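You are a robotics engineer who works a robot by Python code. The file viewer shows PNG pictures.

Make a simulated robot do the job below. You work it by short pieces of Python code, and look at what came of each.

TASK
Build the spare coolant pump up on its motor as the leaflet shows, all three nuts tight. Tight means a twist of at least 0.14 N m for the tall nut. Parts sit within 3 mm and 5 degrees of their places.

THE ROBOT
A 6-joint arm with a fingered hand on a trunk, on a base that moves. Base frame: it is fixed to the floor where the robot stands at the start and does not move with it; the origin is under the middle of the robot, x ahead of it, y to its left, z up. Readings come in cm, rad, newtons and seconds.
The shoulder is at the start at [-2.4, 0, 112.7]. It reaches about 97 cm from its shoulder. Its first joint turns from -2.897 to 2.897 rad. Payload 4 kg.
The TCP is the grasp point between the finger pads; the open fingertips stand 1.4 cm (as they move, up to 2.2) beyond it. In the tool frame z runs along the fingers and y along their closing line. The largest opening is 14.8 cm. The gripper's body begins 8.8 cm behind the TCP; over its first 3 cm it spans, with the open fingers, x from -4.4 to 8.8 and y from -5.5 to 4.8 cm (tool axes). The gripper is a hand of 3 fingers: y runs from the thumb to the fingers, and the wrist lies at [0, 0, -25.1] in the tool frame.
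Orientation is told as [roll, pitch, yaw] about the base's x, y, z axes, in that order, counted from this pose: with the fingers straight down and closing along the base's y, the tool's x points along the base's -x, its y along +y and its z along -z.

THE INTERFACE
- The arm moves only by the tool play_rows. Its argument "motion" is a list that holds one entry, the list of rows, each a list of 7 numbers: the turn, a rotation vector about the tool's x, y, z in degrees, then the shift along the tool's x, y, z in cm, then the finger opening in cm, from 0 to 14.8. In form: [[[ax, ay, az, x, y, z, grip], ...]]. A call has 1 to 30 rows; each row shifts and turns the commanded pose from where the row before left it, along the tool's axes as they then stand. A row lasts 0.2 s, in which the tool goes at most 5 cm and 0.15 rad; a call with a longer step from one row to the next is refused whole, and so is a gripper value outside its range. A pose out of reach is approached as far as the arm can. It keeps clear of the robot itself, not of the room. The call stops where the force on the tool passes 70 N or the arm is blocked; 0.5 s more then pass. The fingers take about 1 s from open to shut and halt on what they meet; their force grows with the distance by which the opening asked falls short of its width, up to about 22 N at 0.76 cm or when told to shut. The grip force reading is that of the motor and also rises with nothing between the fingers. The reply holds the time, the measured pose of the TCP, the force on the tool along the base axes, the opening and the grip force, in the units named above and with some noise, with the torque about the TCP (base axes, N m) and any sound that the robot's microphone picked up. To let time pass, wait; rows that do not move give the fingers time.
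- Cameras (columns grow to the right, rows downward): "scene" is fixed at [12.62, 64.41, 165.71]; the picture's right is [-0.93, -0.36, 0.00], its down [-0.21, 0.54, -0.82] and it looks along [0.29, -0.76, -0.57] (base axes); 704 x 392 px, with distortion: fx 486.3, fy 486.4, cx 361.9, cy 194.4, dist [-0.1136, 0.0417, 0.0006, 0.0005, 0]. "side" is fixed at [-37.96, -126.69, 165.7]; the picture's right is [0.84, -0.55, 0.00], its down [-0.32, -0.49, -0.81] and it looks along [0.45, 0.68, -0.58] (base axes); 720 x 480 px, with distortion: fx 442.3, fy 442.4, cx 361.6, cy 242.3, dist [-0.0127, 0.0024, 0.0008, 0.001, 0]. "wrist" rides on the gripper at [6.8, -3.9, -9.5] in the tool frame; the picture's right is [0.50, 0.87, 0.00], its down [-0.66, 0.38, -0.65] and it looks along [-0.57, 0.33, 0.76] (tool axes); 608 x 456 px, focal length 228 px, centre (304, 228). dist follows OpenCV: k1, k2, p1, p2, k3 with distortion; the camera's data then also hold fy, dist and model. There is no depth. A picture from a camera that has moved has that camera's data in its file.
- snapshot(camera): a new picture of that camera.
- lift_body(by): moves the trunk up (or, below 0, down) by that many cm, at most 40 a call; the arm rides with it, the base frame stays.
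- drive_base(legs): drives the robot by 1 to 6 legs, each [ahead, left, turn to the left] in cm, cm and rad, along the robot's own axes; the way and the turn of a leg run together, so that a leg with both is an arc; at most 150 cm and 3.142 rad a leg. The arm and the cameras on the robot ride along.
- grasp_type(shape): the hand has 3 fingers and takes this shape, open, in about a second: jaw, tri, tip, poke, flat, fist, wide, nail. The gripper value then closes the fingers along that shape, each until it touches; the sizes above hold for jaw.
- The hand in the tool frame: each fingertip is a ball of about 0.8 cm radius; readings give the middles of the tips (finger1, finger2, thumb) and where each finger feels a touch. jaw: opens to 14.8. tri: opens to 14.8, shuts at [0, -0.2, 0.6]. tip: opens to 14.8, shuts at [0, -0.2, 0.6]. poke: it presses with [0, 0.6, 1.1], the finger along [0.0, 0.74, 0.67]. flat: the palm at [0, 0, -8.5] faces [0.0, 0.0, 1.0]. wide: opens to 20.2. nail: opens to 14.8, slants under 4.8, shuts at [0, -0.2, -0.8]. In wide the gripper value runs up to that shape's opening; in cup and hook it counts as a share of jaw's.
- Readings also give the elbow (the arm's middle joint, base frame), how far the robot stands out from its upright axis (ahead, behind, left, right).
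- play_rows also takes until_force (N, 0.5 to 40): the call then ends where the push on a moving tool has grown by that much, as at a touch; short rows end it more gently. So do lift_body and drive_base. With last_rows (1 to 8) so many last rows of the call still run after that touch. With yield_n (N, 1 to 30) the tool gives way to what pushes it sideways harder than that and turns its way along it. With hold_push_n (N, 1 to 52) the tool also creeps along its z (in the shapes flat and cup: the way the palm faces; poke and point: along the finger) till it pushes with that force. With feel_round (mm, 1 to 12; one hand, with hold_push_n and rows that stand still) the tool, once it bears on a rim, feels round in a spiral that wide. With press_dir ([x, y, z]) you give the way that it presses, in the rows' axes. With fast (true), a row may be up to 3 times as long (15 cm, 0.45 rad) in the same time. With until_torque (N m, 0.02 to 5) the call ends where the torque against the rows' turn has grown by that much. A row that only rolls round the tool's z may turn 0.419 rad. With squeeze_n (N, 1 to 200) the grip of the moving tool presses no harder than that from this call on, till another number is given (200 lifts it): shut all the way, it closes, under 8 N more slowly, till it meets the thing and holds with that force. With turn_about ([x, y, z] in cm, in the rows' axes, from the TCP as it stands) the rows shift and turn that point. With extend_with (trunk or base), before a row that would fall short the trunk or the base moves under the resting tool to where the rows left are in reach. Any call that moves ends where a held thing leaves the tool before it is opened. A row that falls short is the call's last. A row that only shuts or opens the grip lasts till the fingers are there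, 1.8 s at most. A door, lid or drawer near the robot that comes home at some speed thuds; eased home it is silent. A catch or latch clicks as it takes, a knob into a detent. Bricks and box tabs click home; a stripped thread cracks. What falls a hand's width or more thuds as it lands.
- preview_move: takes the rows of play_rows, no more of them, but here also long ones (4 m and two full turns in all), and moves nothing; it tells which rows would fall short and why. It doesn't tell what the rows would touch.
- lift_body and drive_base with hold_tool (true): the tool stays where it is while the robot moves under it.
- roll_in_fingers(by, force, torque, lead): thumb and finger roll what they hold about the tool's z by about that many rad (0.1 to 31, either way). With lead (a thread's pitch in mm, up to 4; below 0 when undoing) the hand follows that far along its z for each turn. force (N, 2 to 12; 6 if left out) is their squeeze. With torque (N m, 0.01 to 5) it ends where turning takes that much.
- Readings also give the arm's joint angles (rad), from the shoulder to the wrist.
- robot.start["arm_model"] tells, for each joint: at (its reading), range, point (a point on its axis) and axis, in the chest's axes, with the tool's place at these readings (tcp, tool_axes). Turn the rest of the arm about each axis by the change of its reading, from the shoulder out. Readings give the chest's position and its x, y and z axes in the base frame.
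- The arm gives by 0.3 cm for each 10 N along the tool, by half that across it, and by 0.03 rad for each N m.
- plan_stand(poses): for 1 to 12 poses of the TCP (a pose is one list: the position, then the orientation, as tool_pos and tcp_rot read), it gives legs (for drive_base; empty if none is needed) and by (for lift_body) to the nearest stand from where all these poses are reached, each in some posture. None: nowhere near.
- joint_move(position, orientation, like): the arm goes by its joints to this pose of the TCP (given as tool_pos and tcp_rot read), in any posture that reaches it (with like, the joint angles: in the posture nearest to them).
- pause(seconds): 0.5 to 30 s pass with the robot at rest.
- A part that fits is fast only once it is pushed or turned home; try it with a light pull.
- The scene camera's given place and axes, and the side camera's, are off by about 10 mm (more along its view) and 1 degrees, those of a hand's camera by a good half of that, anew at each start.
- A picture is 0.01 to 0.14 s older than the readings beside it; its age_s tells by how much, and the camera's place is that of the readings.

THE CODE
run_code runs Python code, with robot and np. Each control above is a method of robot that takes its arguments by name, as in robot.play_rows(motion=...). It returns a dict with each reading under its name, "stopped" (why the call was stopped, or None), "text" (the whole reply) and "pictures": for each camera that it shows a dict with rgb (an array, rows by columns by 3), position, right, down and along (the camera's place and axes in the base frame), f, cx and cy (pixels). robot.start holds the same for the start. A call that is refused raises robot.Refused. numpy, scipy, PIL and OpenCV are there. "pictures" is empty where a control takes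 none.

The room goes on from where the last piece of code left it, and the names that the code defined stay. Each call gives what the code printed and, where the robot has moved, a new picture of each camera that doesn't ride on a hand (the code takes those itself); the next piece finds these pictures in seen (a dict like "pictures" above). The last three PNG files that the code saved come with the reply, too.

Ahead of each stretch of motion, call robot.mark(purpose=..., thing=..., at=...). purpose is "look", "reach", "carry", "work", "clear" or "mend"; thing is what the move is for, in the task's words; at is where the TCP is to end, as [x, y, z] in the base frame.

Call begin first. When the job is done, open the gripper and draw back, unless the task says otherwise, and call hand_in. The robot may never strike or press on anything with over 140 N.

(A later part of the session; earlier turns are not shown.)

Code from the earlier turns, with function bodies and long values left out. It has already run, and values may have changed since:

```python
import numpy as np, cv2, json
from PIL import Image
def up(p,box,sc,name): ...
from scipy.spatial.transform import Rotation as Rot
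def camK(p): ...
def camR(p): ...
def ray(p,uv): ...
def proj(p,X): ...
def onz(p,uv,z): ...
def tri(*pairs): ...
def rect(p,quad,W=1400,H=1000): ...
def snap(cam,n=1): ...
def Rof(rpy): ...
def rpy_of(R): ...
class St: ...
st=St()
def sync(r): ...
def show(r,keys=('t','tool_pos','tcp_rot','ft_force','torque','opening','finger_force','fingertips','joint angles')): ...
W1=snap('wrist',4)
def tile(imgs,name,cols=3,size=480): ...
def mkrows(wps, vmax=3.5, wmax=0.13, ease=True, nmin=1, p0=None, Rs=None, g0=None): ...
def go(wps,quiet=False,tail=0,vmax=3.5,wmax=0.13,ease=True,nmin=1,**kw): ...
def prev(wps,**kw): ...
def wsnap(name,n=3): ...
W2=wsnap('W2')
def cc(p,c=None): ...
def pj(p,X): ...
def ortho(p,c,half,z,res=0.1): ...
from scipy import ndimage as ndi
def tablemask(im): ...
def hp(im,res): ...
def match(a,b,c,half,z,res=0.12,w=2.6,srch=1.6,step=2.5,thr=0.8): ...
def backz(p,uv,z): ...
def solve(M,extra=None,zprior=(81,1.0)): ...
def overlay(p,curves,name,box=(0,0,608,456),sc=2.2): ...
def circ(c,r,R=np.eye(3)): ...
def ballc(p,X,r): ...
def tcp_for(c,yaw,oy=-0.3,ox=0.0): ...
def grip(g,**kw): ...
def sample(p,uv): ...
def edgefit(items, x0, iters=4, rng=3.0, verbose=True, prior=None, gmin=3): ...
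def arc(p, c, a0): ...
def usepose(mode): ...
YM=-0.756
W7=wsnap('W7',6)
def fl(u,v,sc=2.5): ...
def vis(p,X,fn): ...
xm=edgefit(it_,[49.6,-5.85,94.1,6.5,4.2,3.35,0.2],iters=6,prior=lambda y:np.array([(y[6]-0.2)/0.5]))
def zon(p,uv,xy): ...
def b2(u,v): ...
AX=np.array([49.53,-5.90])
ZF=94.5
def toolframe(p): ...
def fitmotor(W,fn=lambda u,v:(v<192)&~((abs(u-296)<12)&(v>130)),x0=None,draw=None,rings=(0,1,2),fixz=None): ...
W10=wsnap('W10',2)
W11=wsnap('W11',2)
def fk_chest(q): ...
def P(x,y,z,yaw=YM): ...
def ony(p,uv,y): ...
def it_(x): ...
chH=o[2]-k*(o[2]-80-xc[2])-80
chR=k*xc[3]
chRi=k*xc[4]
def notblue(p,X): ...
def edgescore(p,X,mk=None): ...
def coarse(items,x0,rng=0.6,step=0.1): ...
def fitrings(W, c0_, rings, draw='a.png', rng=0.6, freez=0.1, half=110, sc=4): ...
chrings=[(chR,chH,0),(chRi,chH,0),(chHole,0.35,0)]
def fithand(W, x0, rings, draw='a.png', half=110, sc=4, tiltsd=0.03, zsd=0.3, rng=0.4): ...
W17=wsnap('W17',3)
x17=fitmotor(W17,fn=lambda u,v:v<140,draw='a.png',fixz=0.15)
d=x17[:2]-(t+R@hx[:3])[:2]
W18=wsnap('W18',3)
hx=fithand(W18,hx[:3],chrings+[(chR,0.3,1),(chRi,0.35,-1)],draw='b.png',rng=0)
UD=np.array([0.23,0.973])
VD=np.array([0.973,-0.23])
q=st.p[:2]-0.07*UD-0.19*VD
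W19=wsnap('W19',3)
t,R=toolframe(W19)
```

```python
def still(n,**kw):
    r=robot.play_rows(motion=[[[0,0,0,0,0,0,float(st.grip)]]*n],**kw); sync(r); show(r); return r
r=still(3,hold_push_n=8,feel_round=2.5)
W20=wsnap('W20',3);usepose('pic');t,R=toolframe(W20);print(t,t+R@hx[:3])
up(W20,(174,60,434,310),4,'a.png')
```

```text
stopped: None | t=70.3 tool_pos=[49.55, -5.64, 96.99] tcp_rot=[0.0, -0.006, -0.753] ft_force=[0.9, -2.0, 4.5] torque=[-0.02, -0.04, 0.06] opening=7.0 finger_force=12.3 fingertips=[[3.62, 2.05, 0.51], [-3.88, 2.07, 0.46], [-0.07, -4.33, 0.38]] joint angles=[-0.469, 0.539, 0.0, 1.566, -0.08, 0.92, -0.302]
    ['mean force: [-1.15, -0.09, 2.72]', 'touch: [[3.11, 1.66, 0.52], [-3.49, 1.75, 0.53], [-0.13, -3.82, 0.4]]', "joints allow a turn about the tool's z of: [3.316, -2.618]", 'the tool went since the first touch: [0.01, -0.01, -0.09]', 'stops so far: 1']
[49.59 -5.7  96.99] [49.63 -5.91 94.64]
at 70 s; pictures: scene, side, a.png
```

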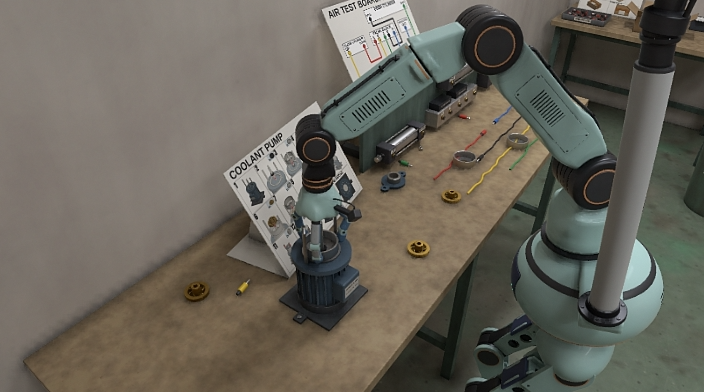

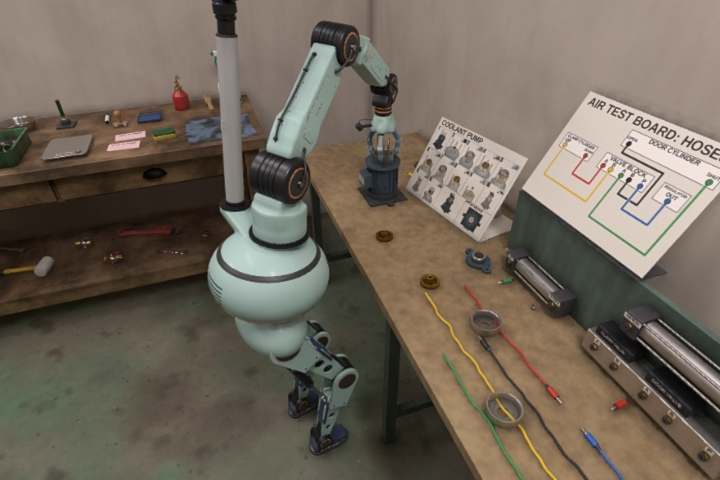

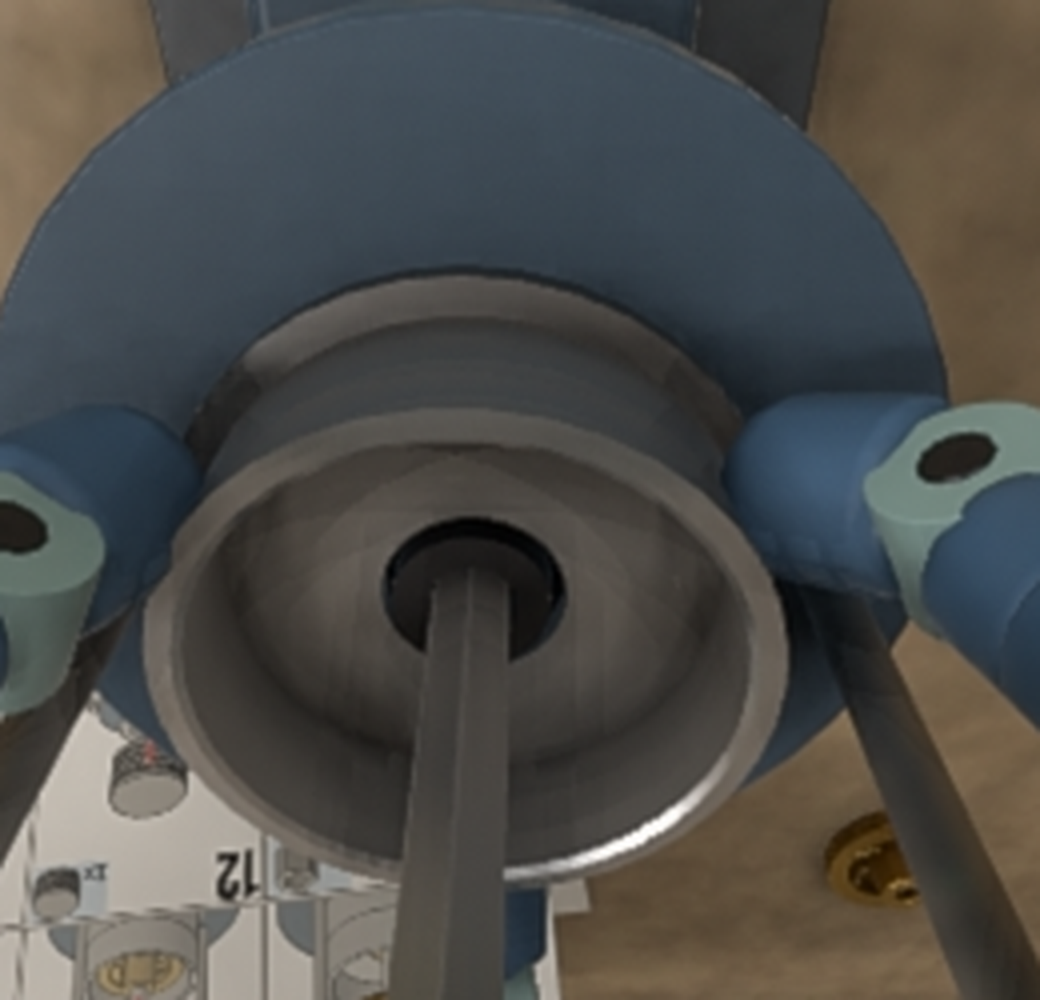

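```python
robot.mark(purpose='clear',thing='first chamber',at=[49.55,-5.7,108.0])
r=grip(8.8)
r=go([(st.p+[0,0,11.0],None,8.8)],vmax=3.0)
W21=wsnap('W21',4);usepose('pic')
x21=fitmotor(W21,fn=lambda u,v:(v<150),rings=(0,1),fixz=0.15)
def fitstack(W,c0_,rings,draw='a.png',half=80,sc=6,excl=lambda u,v:~((abs(u-297)<11)&(v>125))):
    p=cc(W)
    def it_(x):
        Ro=Rot.from_rotvec([x[3],x[4],0]).as_matrix();o=[]
        for r_,h,sd in rings:
            X=circ(x[:3]+Ro[:,2]*h,r_,Ro);m=vis(p,X,excl)
            if sd==1: m&=arc(p,np.array(c0_,float),0.3)
            if sd==-1: m&=~arc(p,np.array(c0_,float),-0.3)
            o.append((p,X,m))
        return o
    x=edgefit(it_,[*c0_,0,0],iters=5,rng=2.0,prior=lambda y:np.array([y[3]/0.05,y[4]/0.05]))
    u,v=np.round(pj(p,x[:3])[0][0]).astype(int)
    overlay(p,[(pj(p,X[m])[0],(255,0,0)) for p,X,m in it_(x) if m.any()],draw,(u-half,v-half,u+half,v+half),sc)
    return x
xx=fitstack(W21,[*x21[:2],x21[2]+0.2],[(3.79,chH,0),(3.45,chH,0),(1.27,0.35,0)])
print(xx[:3]-x21)
```

```text
stopped: None | t=71.8 tool_pos=[49.54, -5.64, 96.94] tcp_rot=[-0.001, -0.004, -0.754] ft_force=[0.4, -0.2, 0.3] torque=[0.0, -0.02, 0.0] opening=8.83 finger_force=0.0 fingertips=[[4.48, 2.52, 0.61], [-4.6, 2.63, 0.58], [-0.01, -5.21, 0.57]] joint angles=[-0.469, 0.541, 0.0, 1.566, -0.079, 0.92, -0.302]
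    ['mean force: [-0.41, 0.13, 0.26]', "joints allow a turn about the tool's z of: [3.316, -2.618]", 'stops so far: 1']
stopped: None | t=73.4 tool_pos=[49.53, -5.71, 107.73] tcp_rot=[-0.001, -0.004, -0.753] ft_force=[0.5, 0.0, 0.5] torque=[0.02, 0.0, -0.01] opening=8.84 finger_force=0.0 fingertips=[[4.58, 2.63, 0.58], [-4.6, 2.63, 0.58], [-0.01, -5.21, 0.57]] joint angles=[-0.48, 0.419, 0.0, 1.442, -0.07, 1.166, -0.312]
    ["joints allow a turn about the tool's z of: [3.316, -2.618]", 'stops so far: 1']
fit [49.775, -5.962, 94.633] n 44 med 0.199
fit [49.797, -5.937, 94.915, -0.002, 0.0] n 87 med 0.202
[0.02 0.03 0.28]
at 73 s; pictures: scene, side, a.png
```

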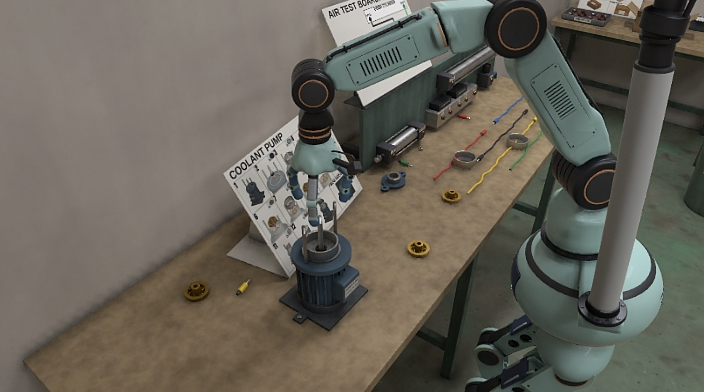

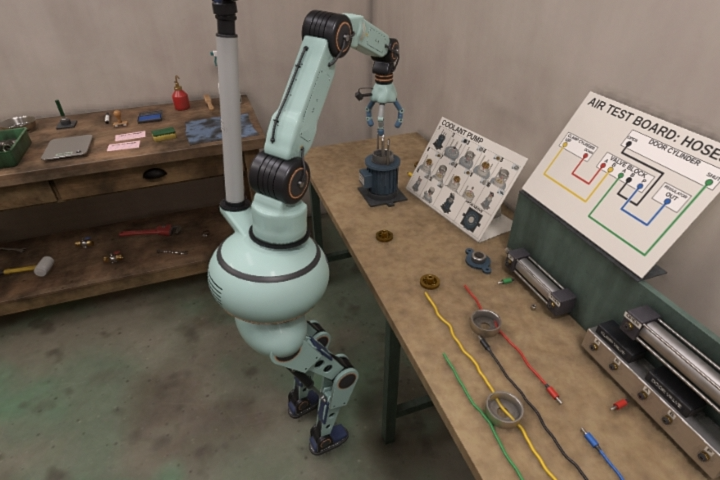

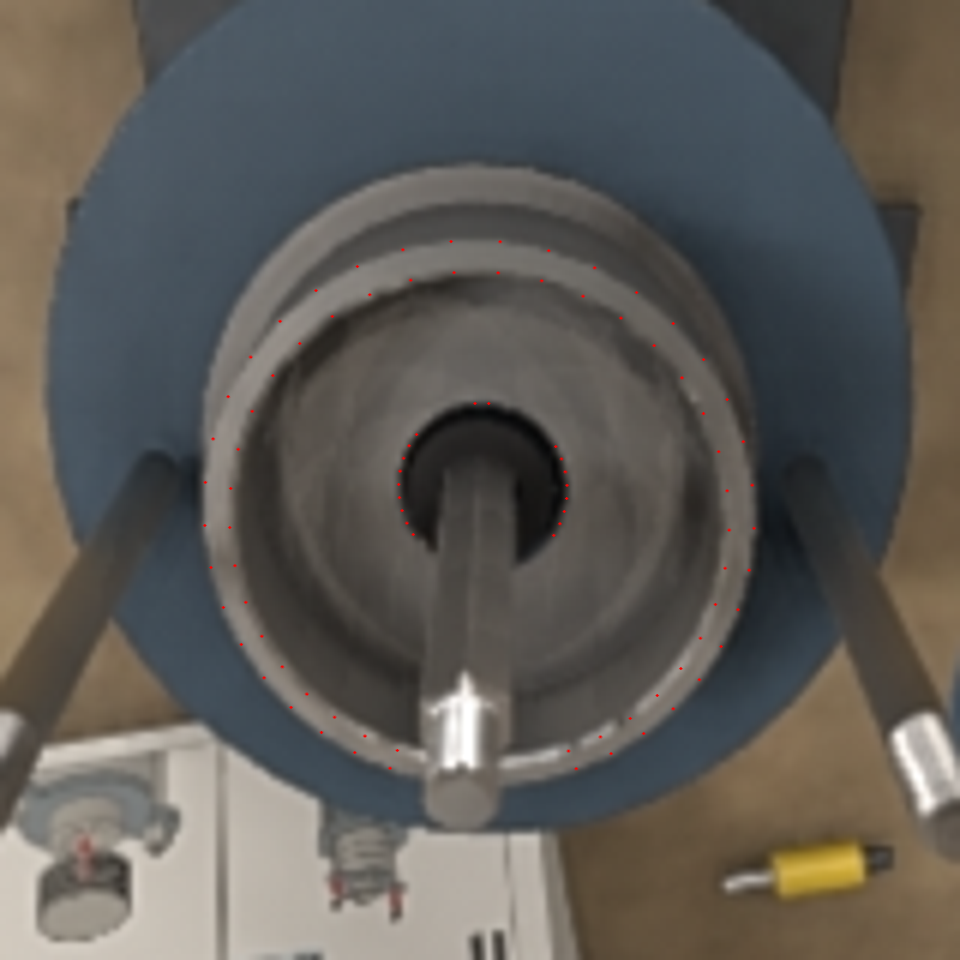

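```python
def hexa(c,af,ang,R=np.eye(3),n=7):
    k=np.arange(7)*np.pi/3+ang; V=af/np.sqrt(3)*np.c_[np.cos(k),np.sin(k),0*k]
    f=(np.arange(n)+0.5)/n
    P_=np.concatenate([V[i]+(V[i+1]-V[i])*f[:,None] for i in range(6)])
    return np.array(c)+P_@R.T
hexmask=np.tile(np.array([0,1,1,1,1,1,0],bool),6)
pA,pB,pC=cc(W2),cc(W7),cc(W1)
print(tri((pA,(549.3-.5,111-.5)),(pB,fl(1028,978))))
ims=[]
for p in (pA,pB,pC):
    im,X,_=ortho(p,(33.3,-29.75),3.5,82.4,0.015); ims.append(im)
Image.fromarray(np.hstack(ims)).save('a.png')
```

```text
(array([ 33.67, -29.69,  82.29]), [0.14, 0.14])
at 73 s; pictures: a.png
```

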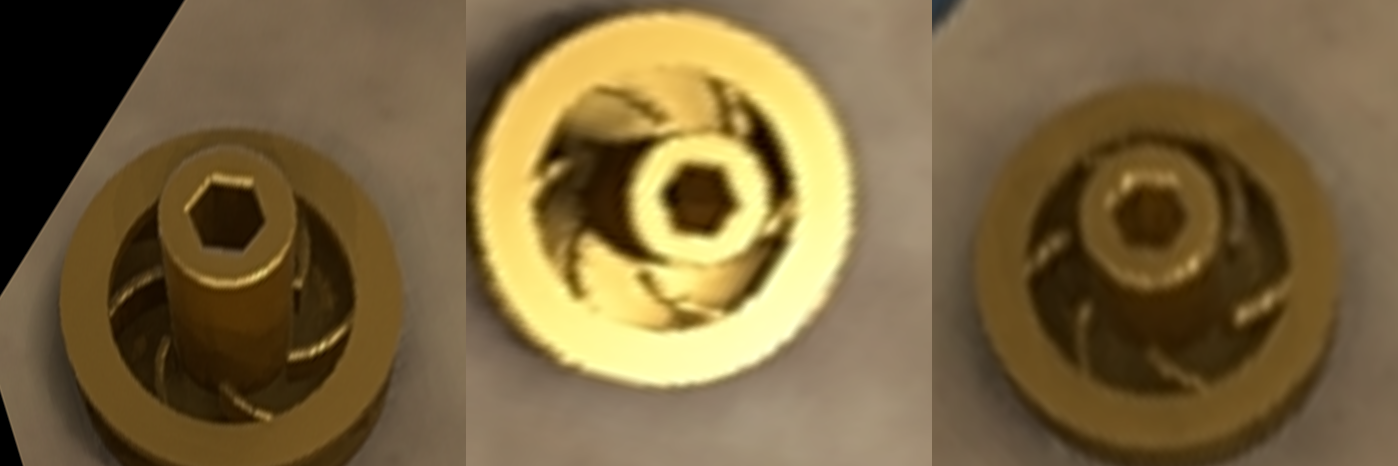

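```python
def it_(x):
    o=[]
    for p,(a,b) in ((pA,x[0:2]),(pB,x[9:11])):
        o+=[(p,circ([a,b,80+x[2]],x[3]),~arc(p,np.array([33.6,-29.7,82]),-0.2)),(p,hexa([a,b,80+x[2]],x[4],x[5]),hexmask),(p,circ([a,b,80+x[6]],x[7]),None),(p,circ([a,b,80+x[6]],x[8]),None)]
    o+=[(pA,circ([x[0],x[1],80],x[7]),arc(pA,np.array([33.6,-29.7,82]),0.5))]
    return o
xi=edgefit(it_,[33.55,-29.62,2.4,1.05,1.08,np.radians(25),0.8,2.8,2.0,33.8,-29.75],iters=6,rng=2.0,prior=lambda y:np.array([(y[0]-y[9])/0.2,(y[1]-y[10])/0.2,(y[2]-2.35)/0.1]))
print(np.degrees(xi[5]))
a=overlay(pA,[(pj(p,X)[0],(255,0,0)) for p,X,m in it_(xi) if p is pA],None,(455,25,605,175),5)
b=overlay(pB,[(pj(p,X)[0],(255,0,0)) for p,X,m in it_(xi) if p is pB],None,(162,24,237,99),10)
Image.fromarray(np.hstack([a,b])).save('a.png')
# shaft edges in the close pictures
import matplotlib; matplotlib.use('Agg'); import matplotlib.pyplot as plt
fig,ax=plt.subplots(2,2,figsize=(14,9))
for a_,(W,rows) in zip(ax.ravel(),((W10,(330,360)),(W11,(330,360)),(W20,(270,300)),(W19,(270,300)))):
    for v in range(rows[0],rows[1],8): a_.plot(np.arange(260,320),W['rgb'][v:v+3,260:320].astype(float).mean((0,2)),'.-',label=str(v+1))
    a_.legend();a_.grid()
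plt.savefig('b.png');plt.close()
```

```text
fit [33.633, -29.663, 2.326, 1.051, 1.029, 0.382, 0.931, 2.897, 2.076, 33.811, -29.772] n 261 med 0.198
21.89624909805034
Traceback (most recent call last):
  File "code44", line 14, in <module>
    import matplotlib; matplotlib.use('Agg'); import matplotlib.pyplot as plt
    ^^^^^^^^^^^^^^^^^
ModuleNotFoundError: No module named 'matplotlib'
at 73 s; pictures: a.png
```

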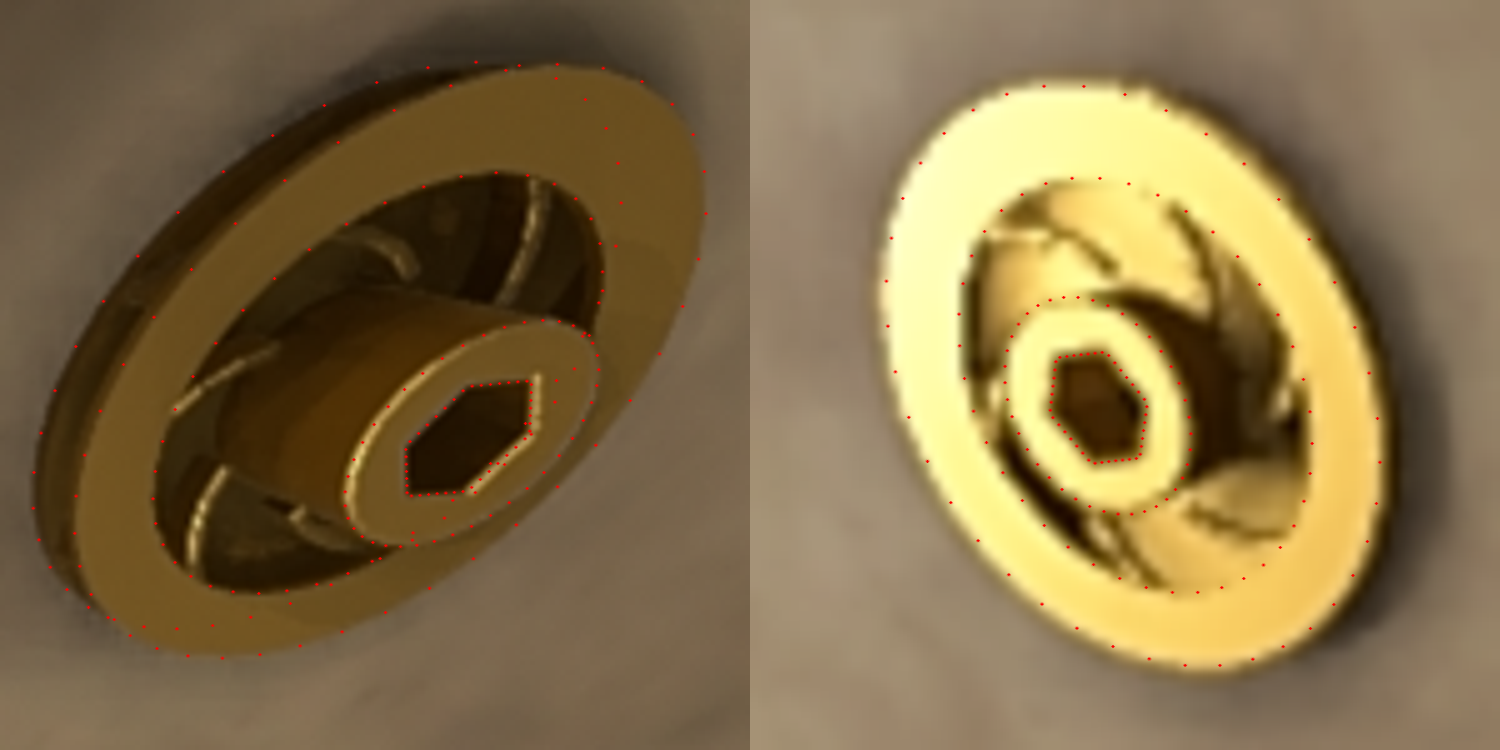

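```python
def shaftstrip(W,axy,z0,z1,n=140,half=0.9):
    p=cc(W); d=np.array(axy)-p['position'][:2]; D=np.linalg.norm(d); d/=D; e=np.array([-d[1],d[0]])
    ss=np.linspace(-half,half,361); zs=np.linspace(z0,z1,n)
    X=np.concatenate([np.array(axy)+ss[None,:,None]*e+0*zs[:,None,None],zs[:,None,None]+0*ss[None,:,None]],-1)
    uv=pj(p,X.reshape(-1,3))[0].reshape(n,-1,2)
    im=cv2.remap(p['rgb'],uv[...,0].astype(np.float32),uv[...,1].astype(np.float32),cv2.INTER_CUBIC)
    return im,ss,D,np.degrees(np.arctan2(d[1],d[0]))
ims=[]
for W,z0,z1 in ((W10,99,101.8),(W11,99,101.8),(W20,99.5,101.8),(W19,99.5,101.8),(W18,99.5,101.8)):
    im,ss,D,az=shaftstrip(W,AX,z0,z1); pr=im.astype(float).mean(0); g=np.linalg.norm(np.gradient(pr,axis=0),axis=1)
    lum=pr.mean(1); ridge=lum-ndi.gaussian_filter1d(lum,12)
    iL=g[:150].argmax(); iR=210+g[210:].argmax(); m=(iL+iR)//2; iC=m-40+ridge[m-40:m+40].argmax()
    off=(ss[iC]-(ss[iL]+ss[iR])/2)*(D-0.577)/D
    print('L,R,C',ss[iL].round(3),ss[iR].round(3),ss[iC].round(3),'w',(ss[iR]-ss[iL]).round(3),'az',round(az,1),'corner az',round(az+np.degrees((ss[iL]+ss[iR])/2/D)-np.degrees(np.arcsin(off/0.577)),1))
    im=np.clip(im.astype(float)*2,0,255).astype(np.uint8); im[:8,[iL,iR,iC]]=(255,0,0); ims.append(im)
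Image.fromarray(np.vstack(ims)).resize((722,1400)).save('a.png')
```

```text
L,R,C -0.53 0.615 -0.055 w 1.145 az -15.9 corner az -6.6
L,R,C -0.53 0.58 -0.05 w 1.11 az -15.7 corner az -8.6
L,R,C -0.47 0.87 0.0 w 1.34 az -18.4 corner az 1.8
L,R,C -0.485 0.855 -0.015 w 1.34 az -18.6 corner az 1.5
L,R,C -0.545 0.53 -0.035 w 1.075 az -19.0 corner az -16.6
at 73 s; pictures: a.png
```

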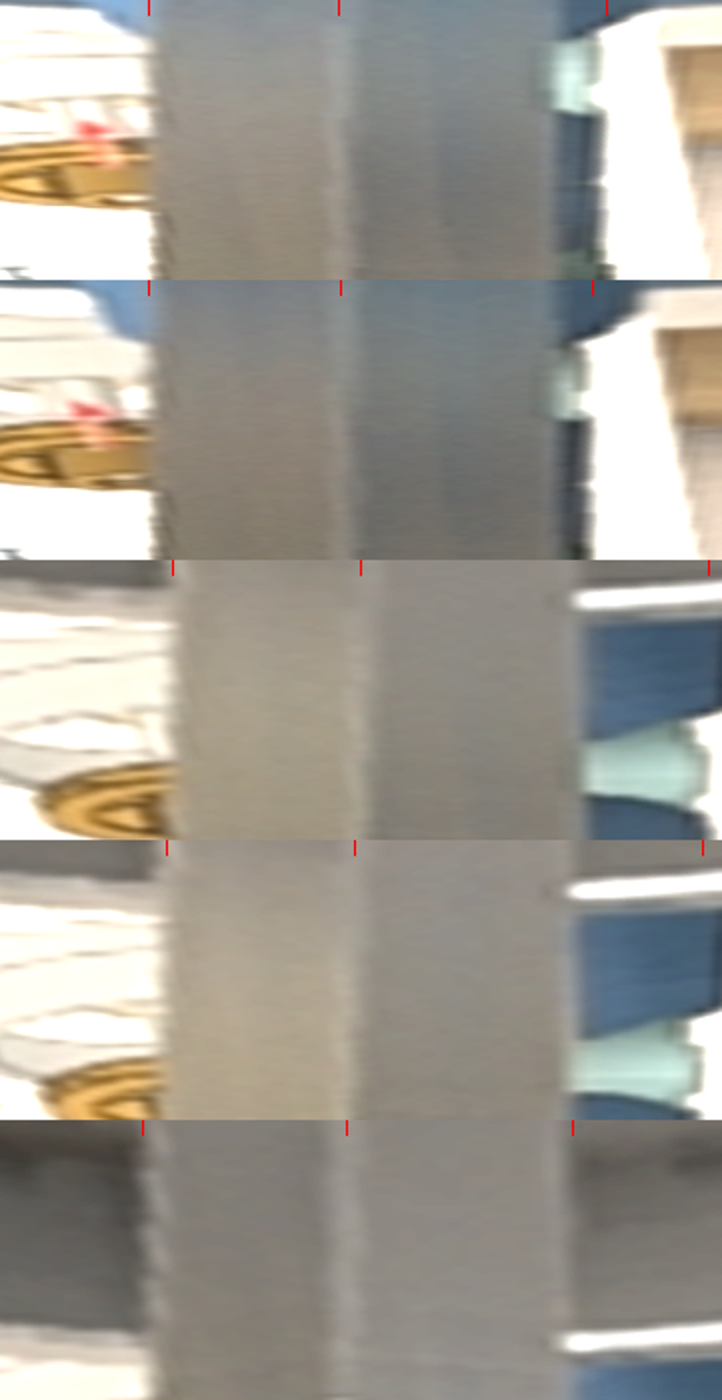

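```python
SH=np.radians(-13.2)
def pickyaw(ang,near):
    y=YM+ang-SH; return y+np.pi/3*np.round((near-y)/(np.pi/3))
i1=np.array([33.7,-29.7]); yi=pickyaw(xi[5],-1.0); print(yi)
robot.mark(purpose='reach',thing='first impeller',at=[*i1,82.5])
r=robot.grasp_type(shape='tip'); sync(r); st.grip=14.8
r=go([([42,-19,106],-0.9,9),([34.5,-28.7,95],yi,3.6),([*i1,86.2],yi,3.6)],vmax=3.6,tail=1)
W22=wsnap('W22',3);usepose('pic')
Image.fromarray(W22['rgb'][::-1,::-1]).resize((1216,912),Image.BICUBIC).save('b.png')
IH,IHR,IAF,IDH,IR,IRI=2.33,1.05,1.04,0.93,2.9,2.08
def fitimp(W,c0_,ang,draw='a.png',rng=0.5,tilt=1e-4,zsd=0.1,half=75,sc=6,excl=None,hexon=True):
    p=cc(W)
    def it_(x,mask=True):
        Ro=Rot.from_rotvec([x[4],x[5],0]).as_matrix();c_=x[:3];up_=Ro[:,2]
        L=[(circ(c_+up_*IH,IHR,Ro),~arc(p,np.array(c0_),0.0)),(circ(c_+up_*IDH,IR,Ro),None),(circ(c_+up_*IDH,IRI,Ro),arc(p,np.array(c0_),-0.6)),(circ(c_,IR,Ro),arc(p,np.array(c0_),0.6))]
        if hexon: L.append((hexa(c_+up_*IH,IAF,x[3],Ro),hexmask))
        o=[]
        for X,m in L:
            if mask:
                mm=notblue(p,X); m=mm if m is None else m&mm
                if excl: m=m&vis(p,X,excl)
            o.append((p,X,m))
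        return o
    x=np.r_[c0_,ang,0,0]
    if rng: x=coarse(it_,x,rng)
    if hexon:
        angs=ang+np.radians(np.arange(-30,30,2.)); sc_=[edgescore(p,hexa(x[:3]+[0,0,IH],IAF,a),hexmask) for a in angs]; x[3]=angs[int(np.argmax(sc_))]
    x=edgefit(it_,x,iters=5,rng=1.8,prior=lambda y:np.array([(y[2]-c0_[2])/zsd,y[4]/tilt,y[5]/tilt,(y[3]-ang)/10]))
    if draw:
        u,v=np.round(pj(p,x[:3]+[0,0,1])[0][0]).astype(int)
        overlay(p,[(pj(p,X[m])[0],(255,0,0)) for p,X,m in it_(x) if m.any()],draw,(u-half,v-half,u+half,v+half),sc)
    print('hex angle',round(np.degrees(x[3])%60,1))
    return x
x=fitimp(W22,[*i1,80],xi[5]);print(toolframe(W22)[0],rpy_of(toolframe(W22)[1]))
```

```text
-1.190652449335529
stopped: None | t=77.3 tool_pos=[33.74, -29.43, 86.1] tcp_rot=[0.0, 0.007, -1.191] ft_force=[0.2, 0.6, 0.7] torque=[-0.02, 0.04, 0.01] opening=3.51 finger_force=0.1 fingertips=[[2.07, 1.22, 0.51], [-1.93, 1.15, 0.49], [-0.07, -2.46, 0.47]] joint angles=[-0.014, 0.377, 0.0, 2.37, 0.017, 0.267, -0.384]
    ["joints allow a turn about the tool's z of: [3.316, -2.618]", 'stops so far: 1']
fit [33.581, -29.8, 79.897, 0.371, 0.0, -0.0] n 110 med 0.103
hex angle 21.3
[ 33.65 -29.58  86.01] [-0.    0.01 -1.19]
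at 77 s; pictures: scene, side, b.png, a.png
```

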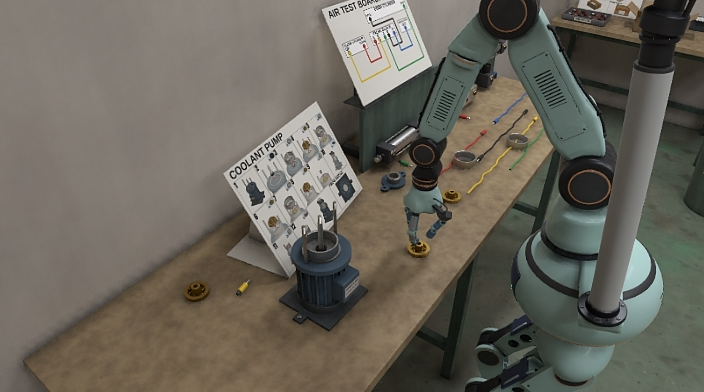

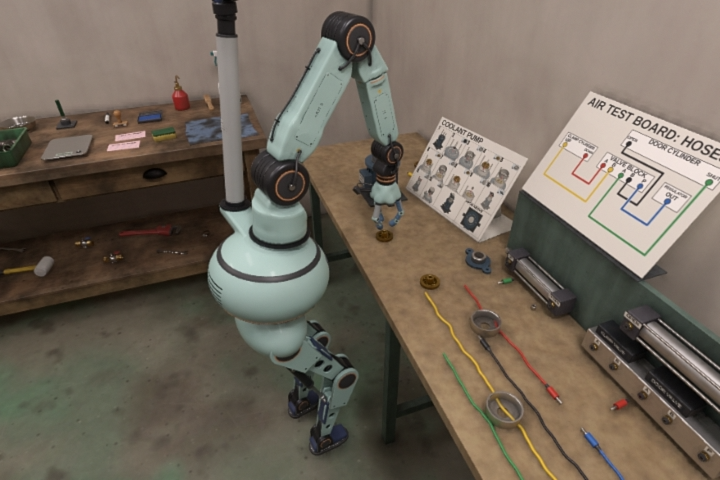

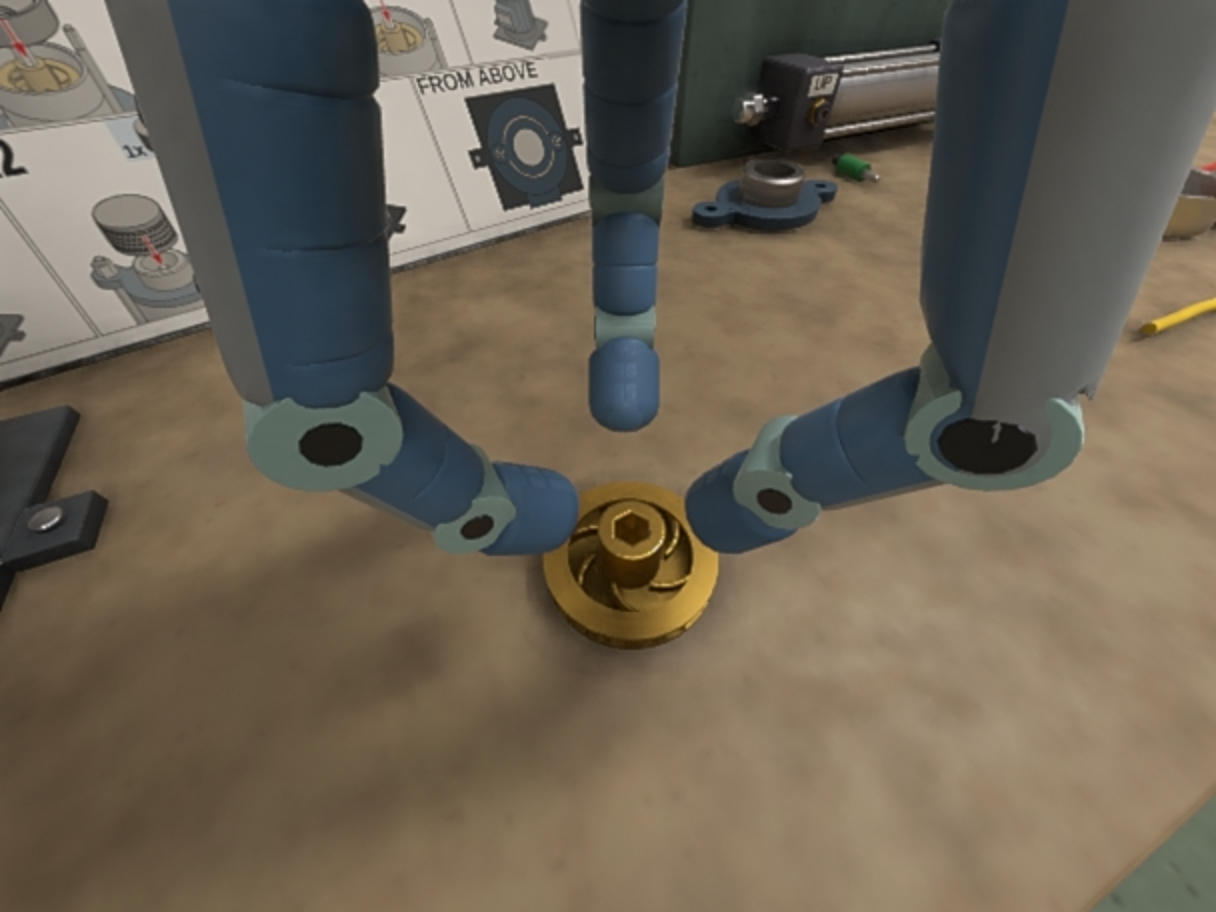

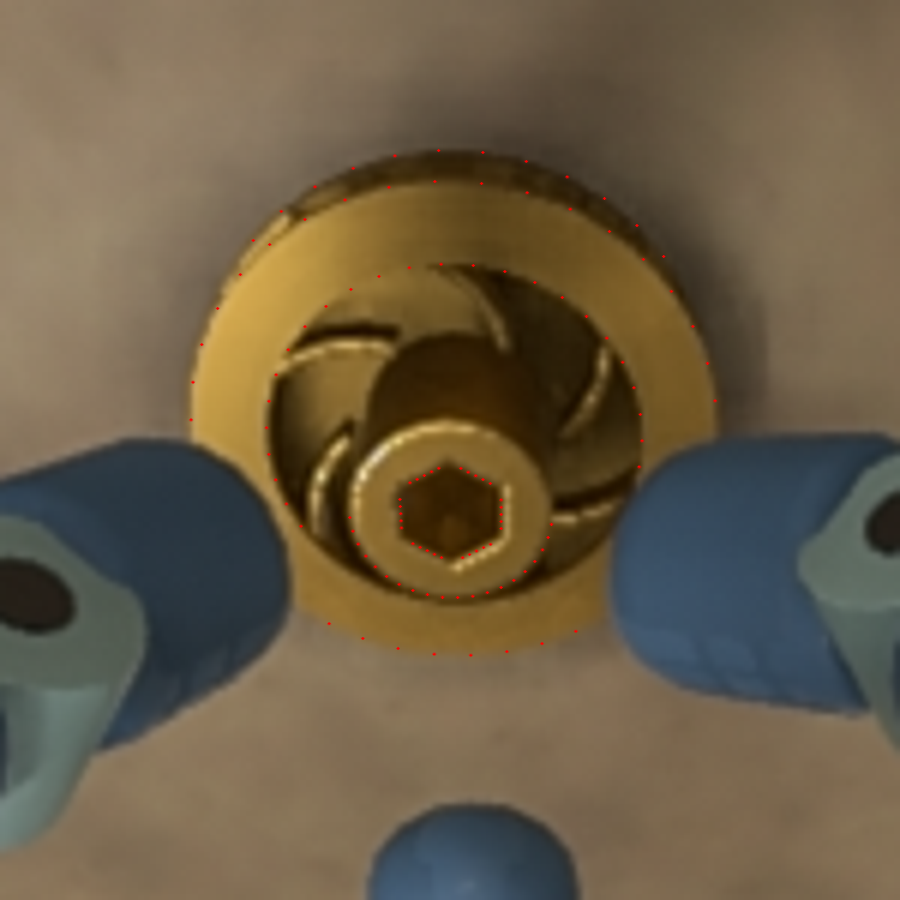

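```python
def rel_target(W,obj,tool_off):
    t,R=toolframe(W); return st.p+(np.array(obj[:3])-(t+R@np.array(tool_off)))
tg=rel_target(W22,x,[0,-0.08,2.5])
r=go([([tg[0],tg[1],tg[2]+2],None,3.6),(tg,None,3.6)],vmax=1.3)
r=grip(0,squeeze_n=12)
W23=wsnap('W23',2)
robot.mark(purpose='carry',thing='first impeller',at=[*AX,97.8])
r=go([(st.p+[0,0,5],None,0)],vmax=1.5)
W24=wsnap('W24',3);usepose('pic')
def imphand(W,off,ang,**kw):
    t,R=toolframe(W); x=fitimp(W,t+R@np.array(off),ang,tilt=0.05,zsd=0.3,**kw)
    Ro=Rot.from_rotvec([x[4],x[5],0]).as_matrix()@Rot.from_rotvec([0,0,x[3]]).as_matrix()
    print('in tool',R.T@(x[:3]-t),'axis in tool',np.round(R.T@Ro[:,2],3).tolist(),'hex-yaw',round(np.degrees(x[3]-rpy_of(R)[2])%60,1))
    return R.T@(x[:3]-t),R.T@Ro,x
h23=imphand(W23,[0,-0.08,2.5],x[3],draw='a.png',rng=0.3)
h24=imphand(W24,[0,-0.08,2.5],x[3],draw='b.png',rng=0.3)
print('wanted',np.degrees(SH-YM)%60)
```

```text
stopped: None | t=78.6 tool_pos=[33.75, -29.66, 82.62] tcp_rot=[0.001, 0.005, -1.193] ft_force=[0.8, -0.8, -0.1] torque=[0.01, 0.0, -0.01] opening=3.57 finger_force=0.0 fingertips=[[2.24, 1.35, 0.53], [-2.19, 1.3, 0.58], [0.0, -2.58, 0.61]] joint angles=[-0.007, 0.485, 0.0, 2.36, 0.031, 0.168, -0.405]
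    ["joints allow a turn about the tool's z of: [3.316, -2.618]", 'stops so far: 1']
stopped: None | t=79.9 tool_pos=[33.73, -29.66, 82.61] tcp_rot=[0.001, 0.005, -1.193] ft_force=[0.1, -0.5, -0.3] torque=[0.0, 0.0, 0.02] opening=1.89 finger_force=8.6 fingertips=[[1.4, 0.88, 0.6], [-1.32, 0.79, 0.55], [-0.11, -1.61, 0.54]] joint angles=[-0.007, 0.485, 0.0, 2.36, 0.031, 0.166, -0.405]
    ['mean force: [0.13, -0.01, -0.1]', 'touch: [[1.02, 0.63, 0.61], [-0.91, 0.52, 0.68], [0.01, -1.09, 0.5]]', "joints allow a turn about the tool's z of: [3.316, -2.618]", 'stops so far: 1']
stopped: None | t=81.3 tool_pos=[33.81, -29.72, 87.41] tcp_rot=[0.001, 0.005, -1.193] ft_force=[0.0, 0.6, -1.3] torque=[-0.01, -0.02, 0.0] opening=1.68 finger_force=12.7 fingertips=[[1.43, 0.86, 0.53], [-1.42, 0.7, 0.49], [0.02, -1.55, 0.62]] joint angles=[-0.005, 0.335, 0.0, 2.372, 0.017, 0.302, -0.393]
    ['touch: [[0.99, 0.49, 0.6], [-0.96, 0.61, 0.52], [0.03, -1.07, 0.59]]', "joints allow a turn about the tool's z of: [3.316, -2.618]", 'stops so far: 1']
fit [33.578, -29.797, 79.942, 0.368, -0.002, 0.0] n 83 med 0.108
hex angle 21.1
in tool [ 0.06 -0.01  2.5 ] axis in tool [0.009, -0.0, -1.0] hex-yaw 29.2
fit [33.859, -29.733, 84.939, 0.374, -0.011, -0.055] n 74 med 0.113
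hex angle 21.4
in tool [-0.02  0.07  2.55] axis in tool [0.039, -0.045, -0.998] hex-yaw 29.5
wanted 30.115609311890235
at 81 s; pictures: scene, side, a.png, b.png
```

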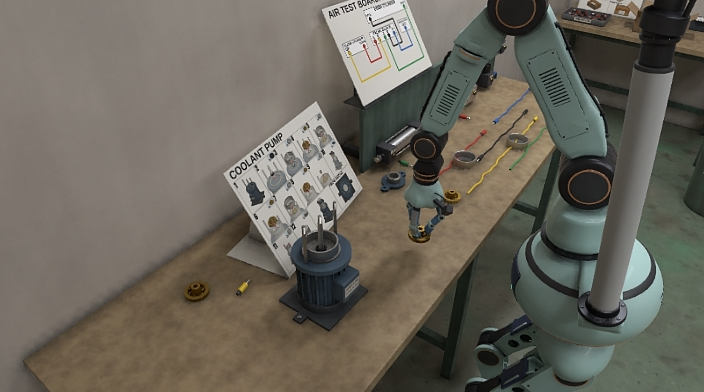

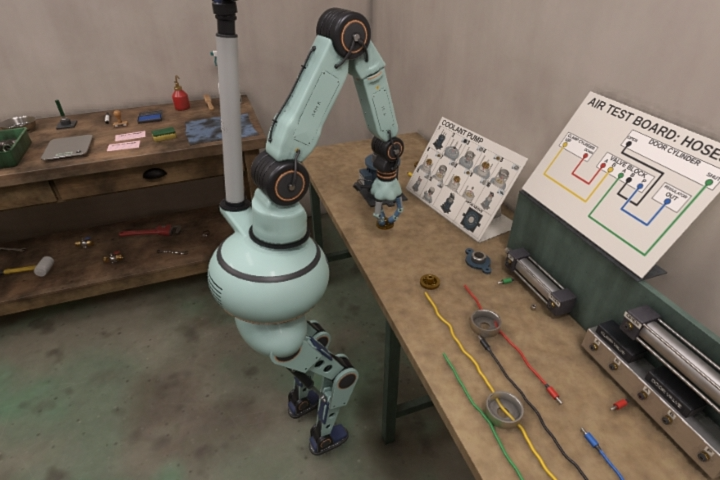

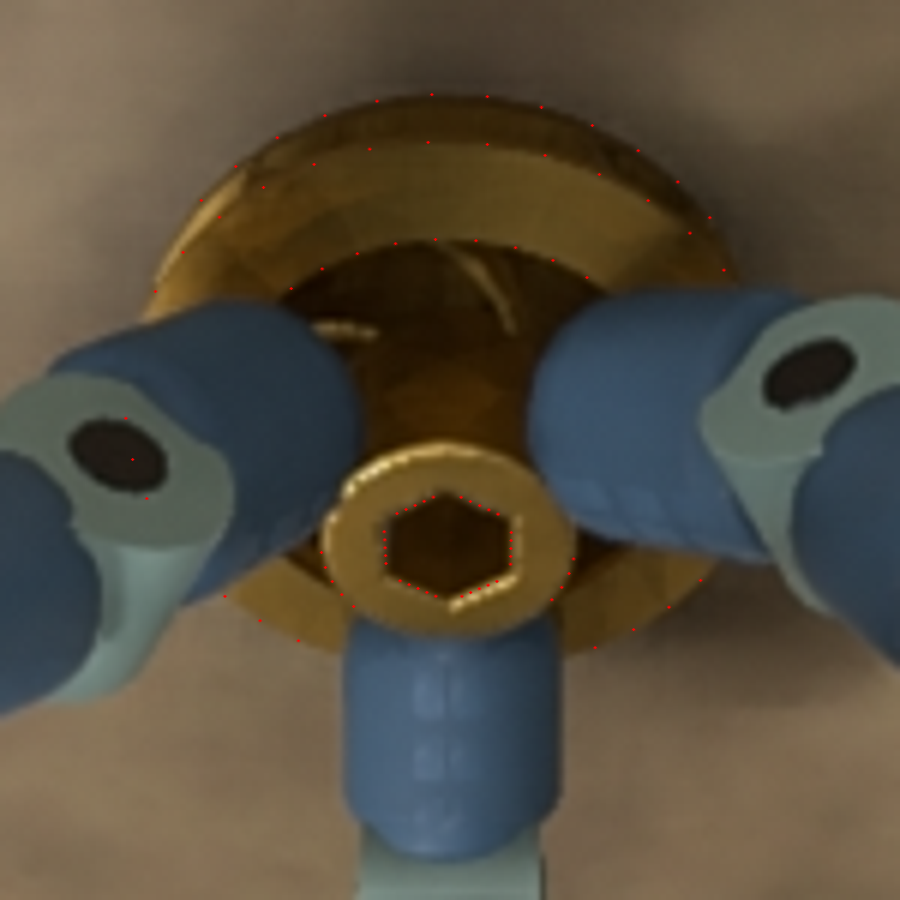

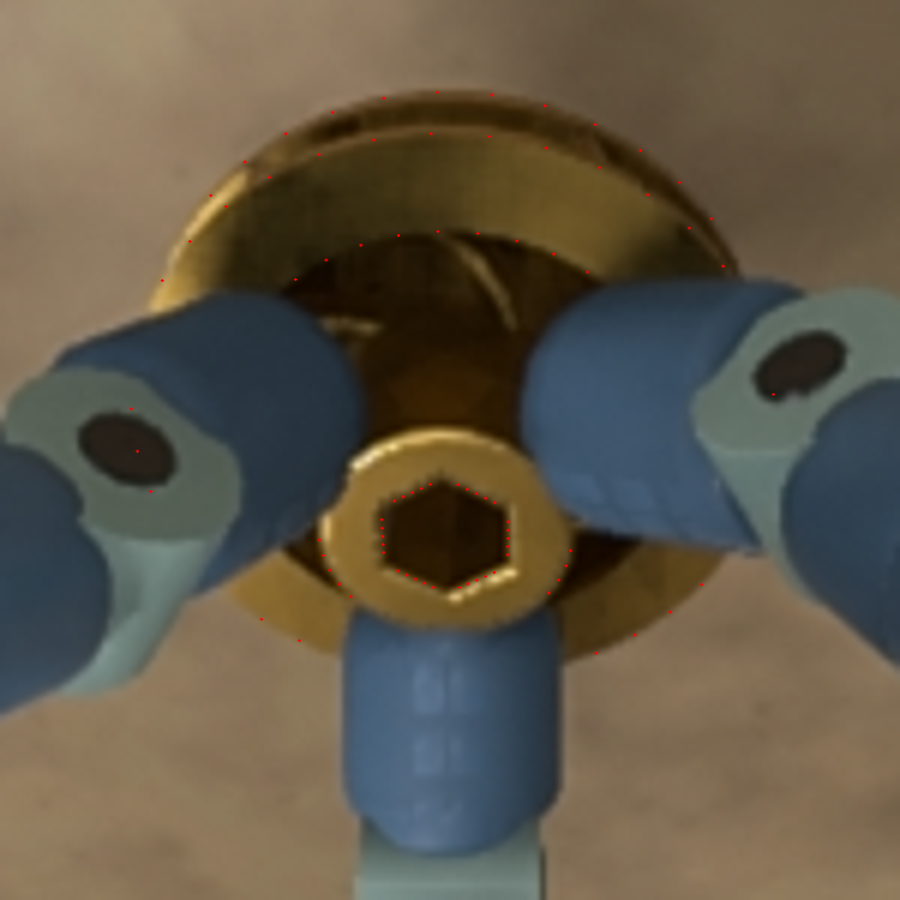

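```python
def levelpose(off,Rot_t,pos,ang=SH,near=YM,sym=np.pi/3):
    best=None
    for k in range(-6,7):
        R=Rot.from_rotvec([0,0,ang+k*sym]).as_matrix()@Rot_t.T
        e=abs((rpy_of(R)[2]-near+np.pi)%(2*np.pi)-np.pi)
        if best is None or e<best[0]: best=(e,R)
    R=best[1]; return np.array(pos)-R@off,R
tp,Rt=levelpose(h24[0],h24[1],[*AX,105.6]);print(tp,rpy_of(Rt))
r=go([([36,-26,99],-1.05,0),([42.5,-15.5,108.6],Rt,0),(tp,Rt,0)],vmax=3.6,tail=1)
W25=wsnap('W25',3);usepose('pic')
t,R=toolframe(W25)
h25=imphand(W25,h24[0],SH,draw='a.png',rng=0.2)
def fitmotor2(W,rims=(),draw='b.png',fn=lambda u,v:(v<150),zsd=0.15):
    p=cc(W)
    def it_(x,mask=True):
        o=[]
        for r_,h in ((xm[3],0),(xm[4],xm[6]))+tuple(rims):
            X=circ([x[0],x[1],x[2]+h],r_); o.append((p,X,vis(p,X,fn)))
        return o
    x=coarse(it_,[*AX,ZF],0.3)
    x=edgefit(it_,x,iters=5,rng=2,prior=lambda y:np.array([(y[2]-ZF)/zsd]))
    if draw: overlay(p,[(pj(p,X[m])[0],(255,0,0)) for p,X,m in it_(x) if m.any()],draw,(174,20,434,290),4)
    return x
x25=fitmotor2(W25,rims=((3.79,2.78),(3.45,2.78)))
print('part-motor',h25[2][:3]-x25)
```

```text
[ 49.62  -5.92 108.15] [-0.05  0.04 -0.75]
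stopped: None | t=84.5 tool_pos=[49.52, -5.91, 108.23] tcp_rot=[-0.045, 0.039, -0.744] ft_force=[-0.3, -0.6, -1.1] torque=[0.02, 0.02, -0.01] opening=1.68 finger_force=12.1 fingertips=[[1.46, 0.79, 0.64], [-1.42, 0.7, 0.49], [0.02, -1.55, 0.62]] joint angles=[-0.466, 0.452, 0.0, 1.368, -0.04, 1.26, -0.347]
    ['touch: [[0.91, 0.5, 0.49], [-0.98, 0.57, 0.45], [0.06, -1.08, 0.57]]', "joints allow a turn about the tool's z of: [3.316, -2.618]", 'stops so far: 1']
fit [49.632, -5.913, 105.661, -0.146, -0.0, 0.003] n 79 med 0.215
hex angle 51.6
in tool [-0.01  0.07  2.52] axis in tool [0.036, -0.045, -0.998] hex-yaw 34.3
fit [49.696, -5.86, 94.559] n 82 med 0.207
part-motor [-0.06 -0.05 11.1 ]
at 85 s; pictures: scene, side, a.png, b.png
```

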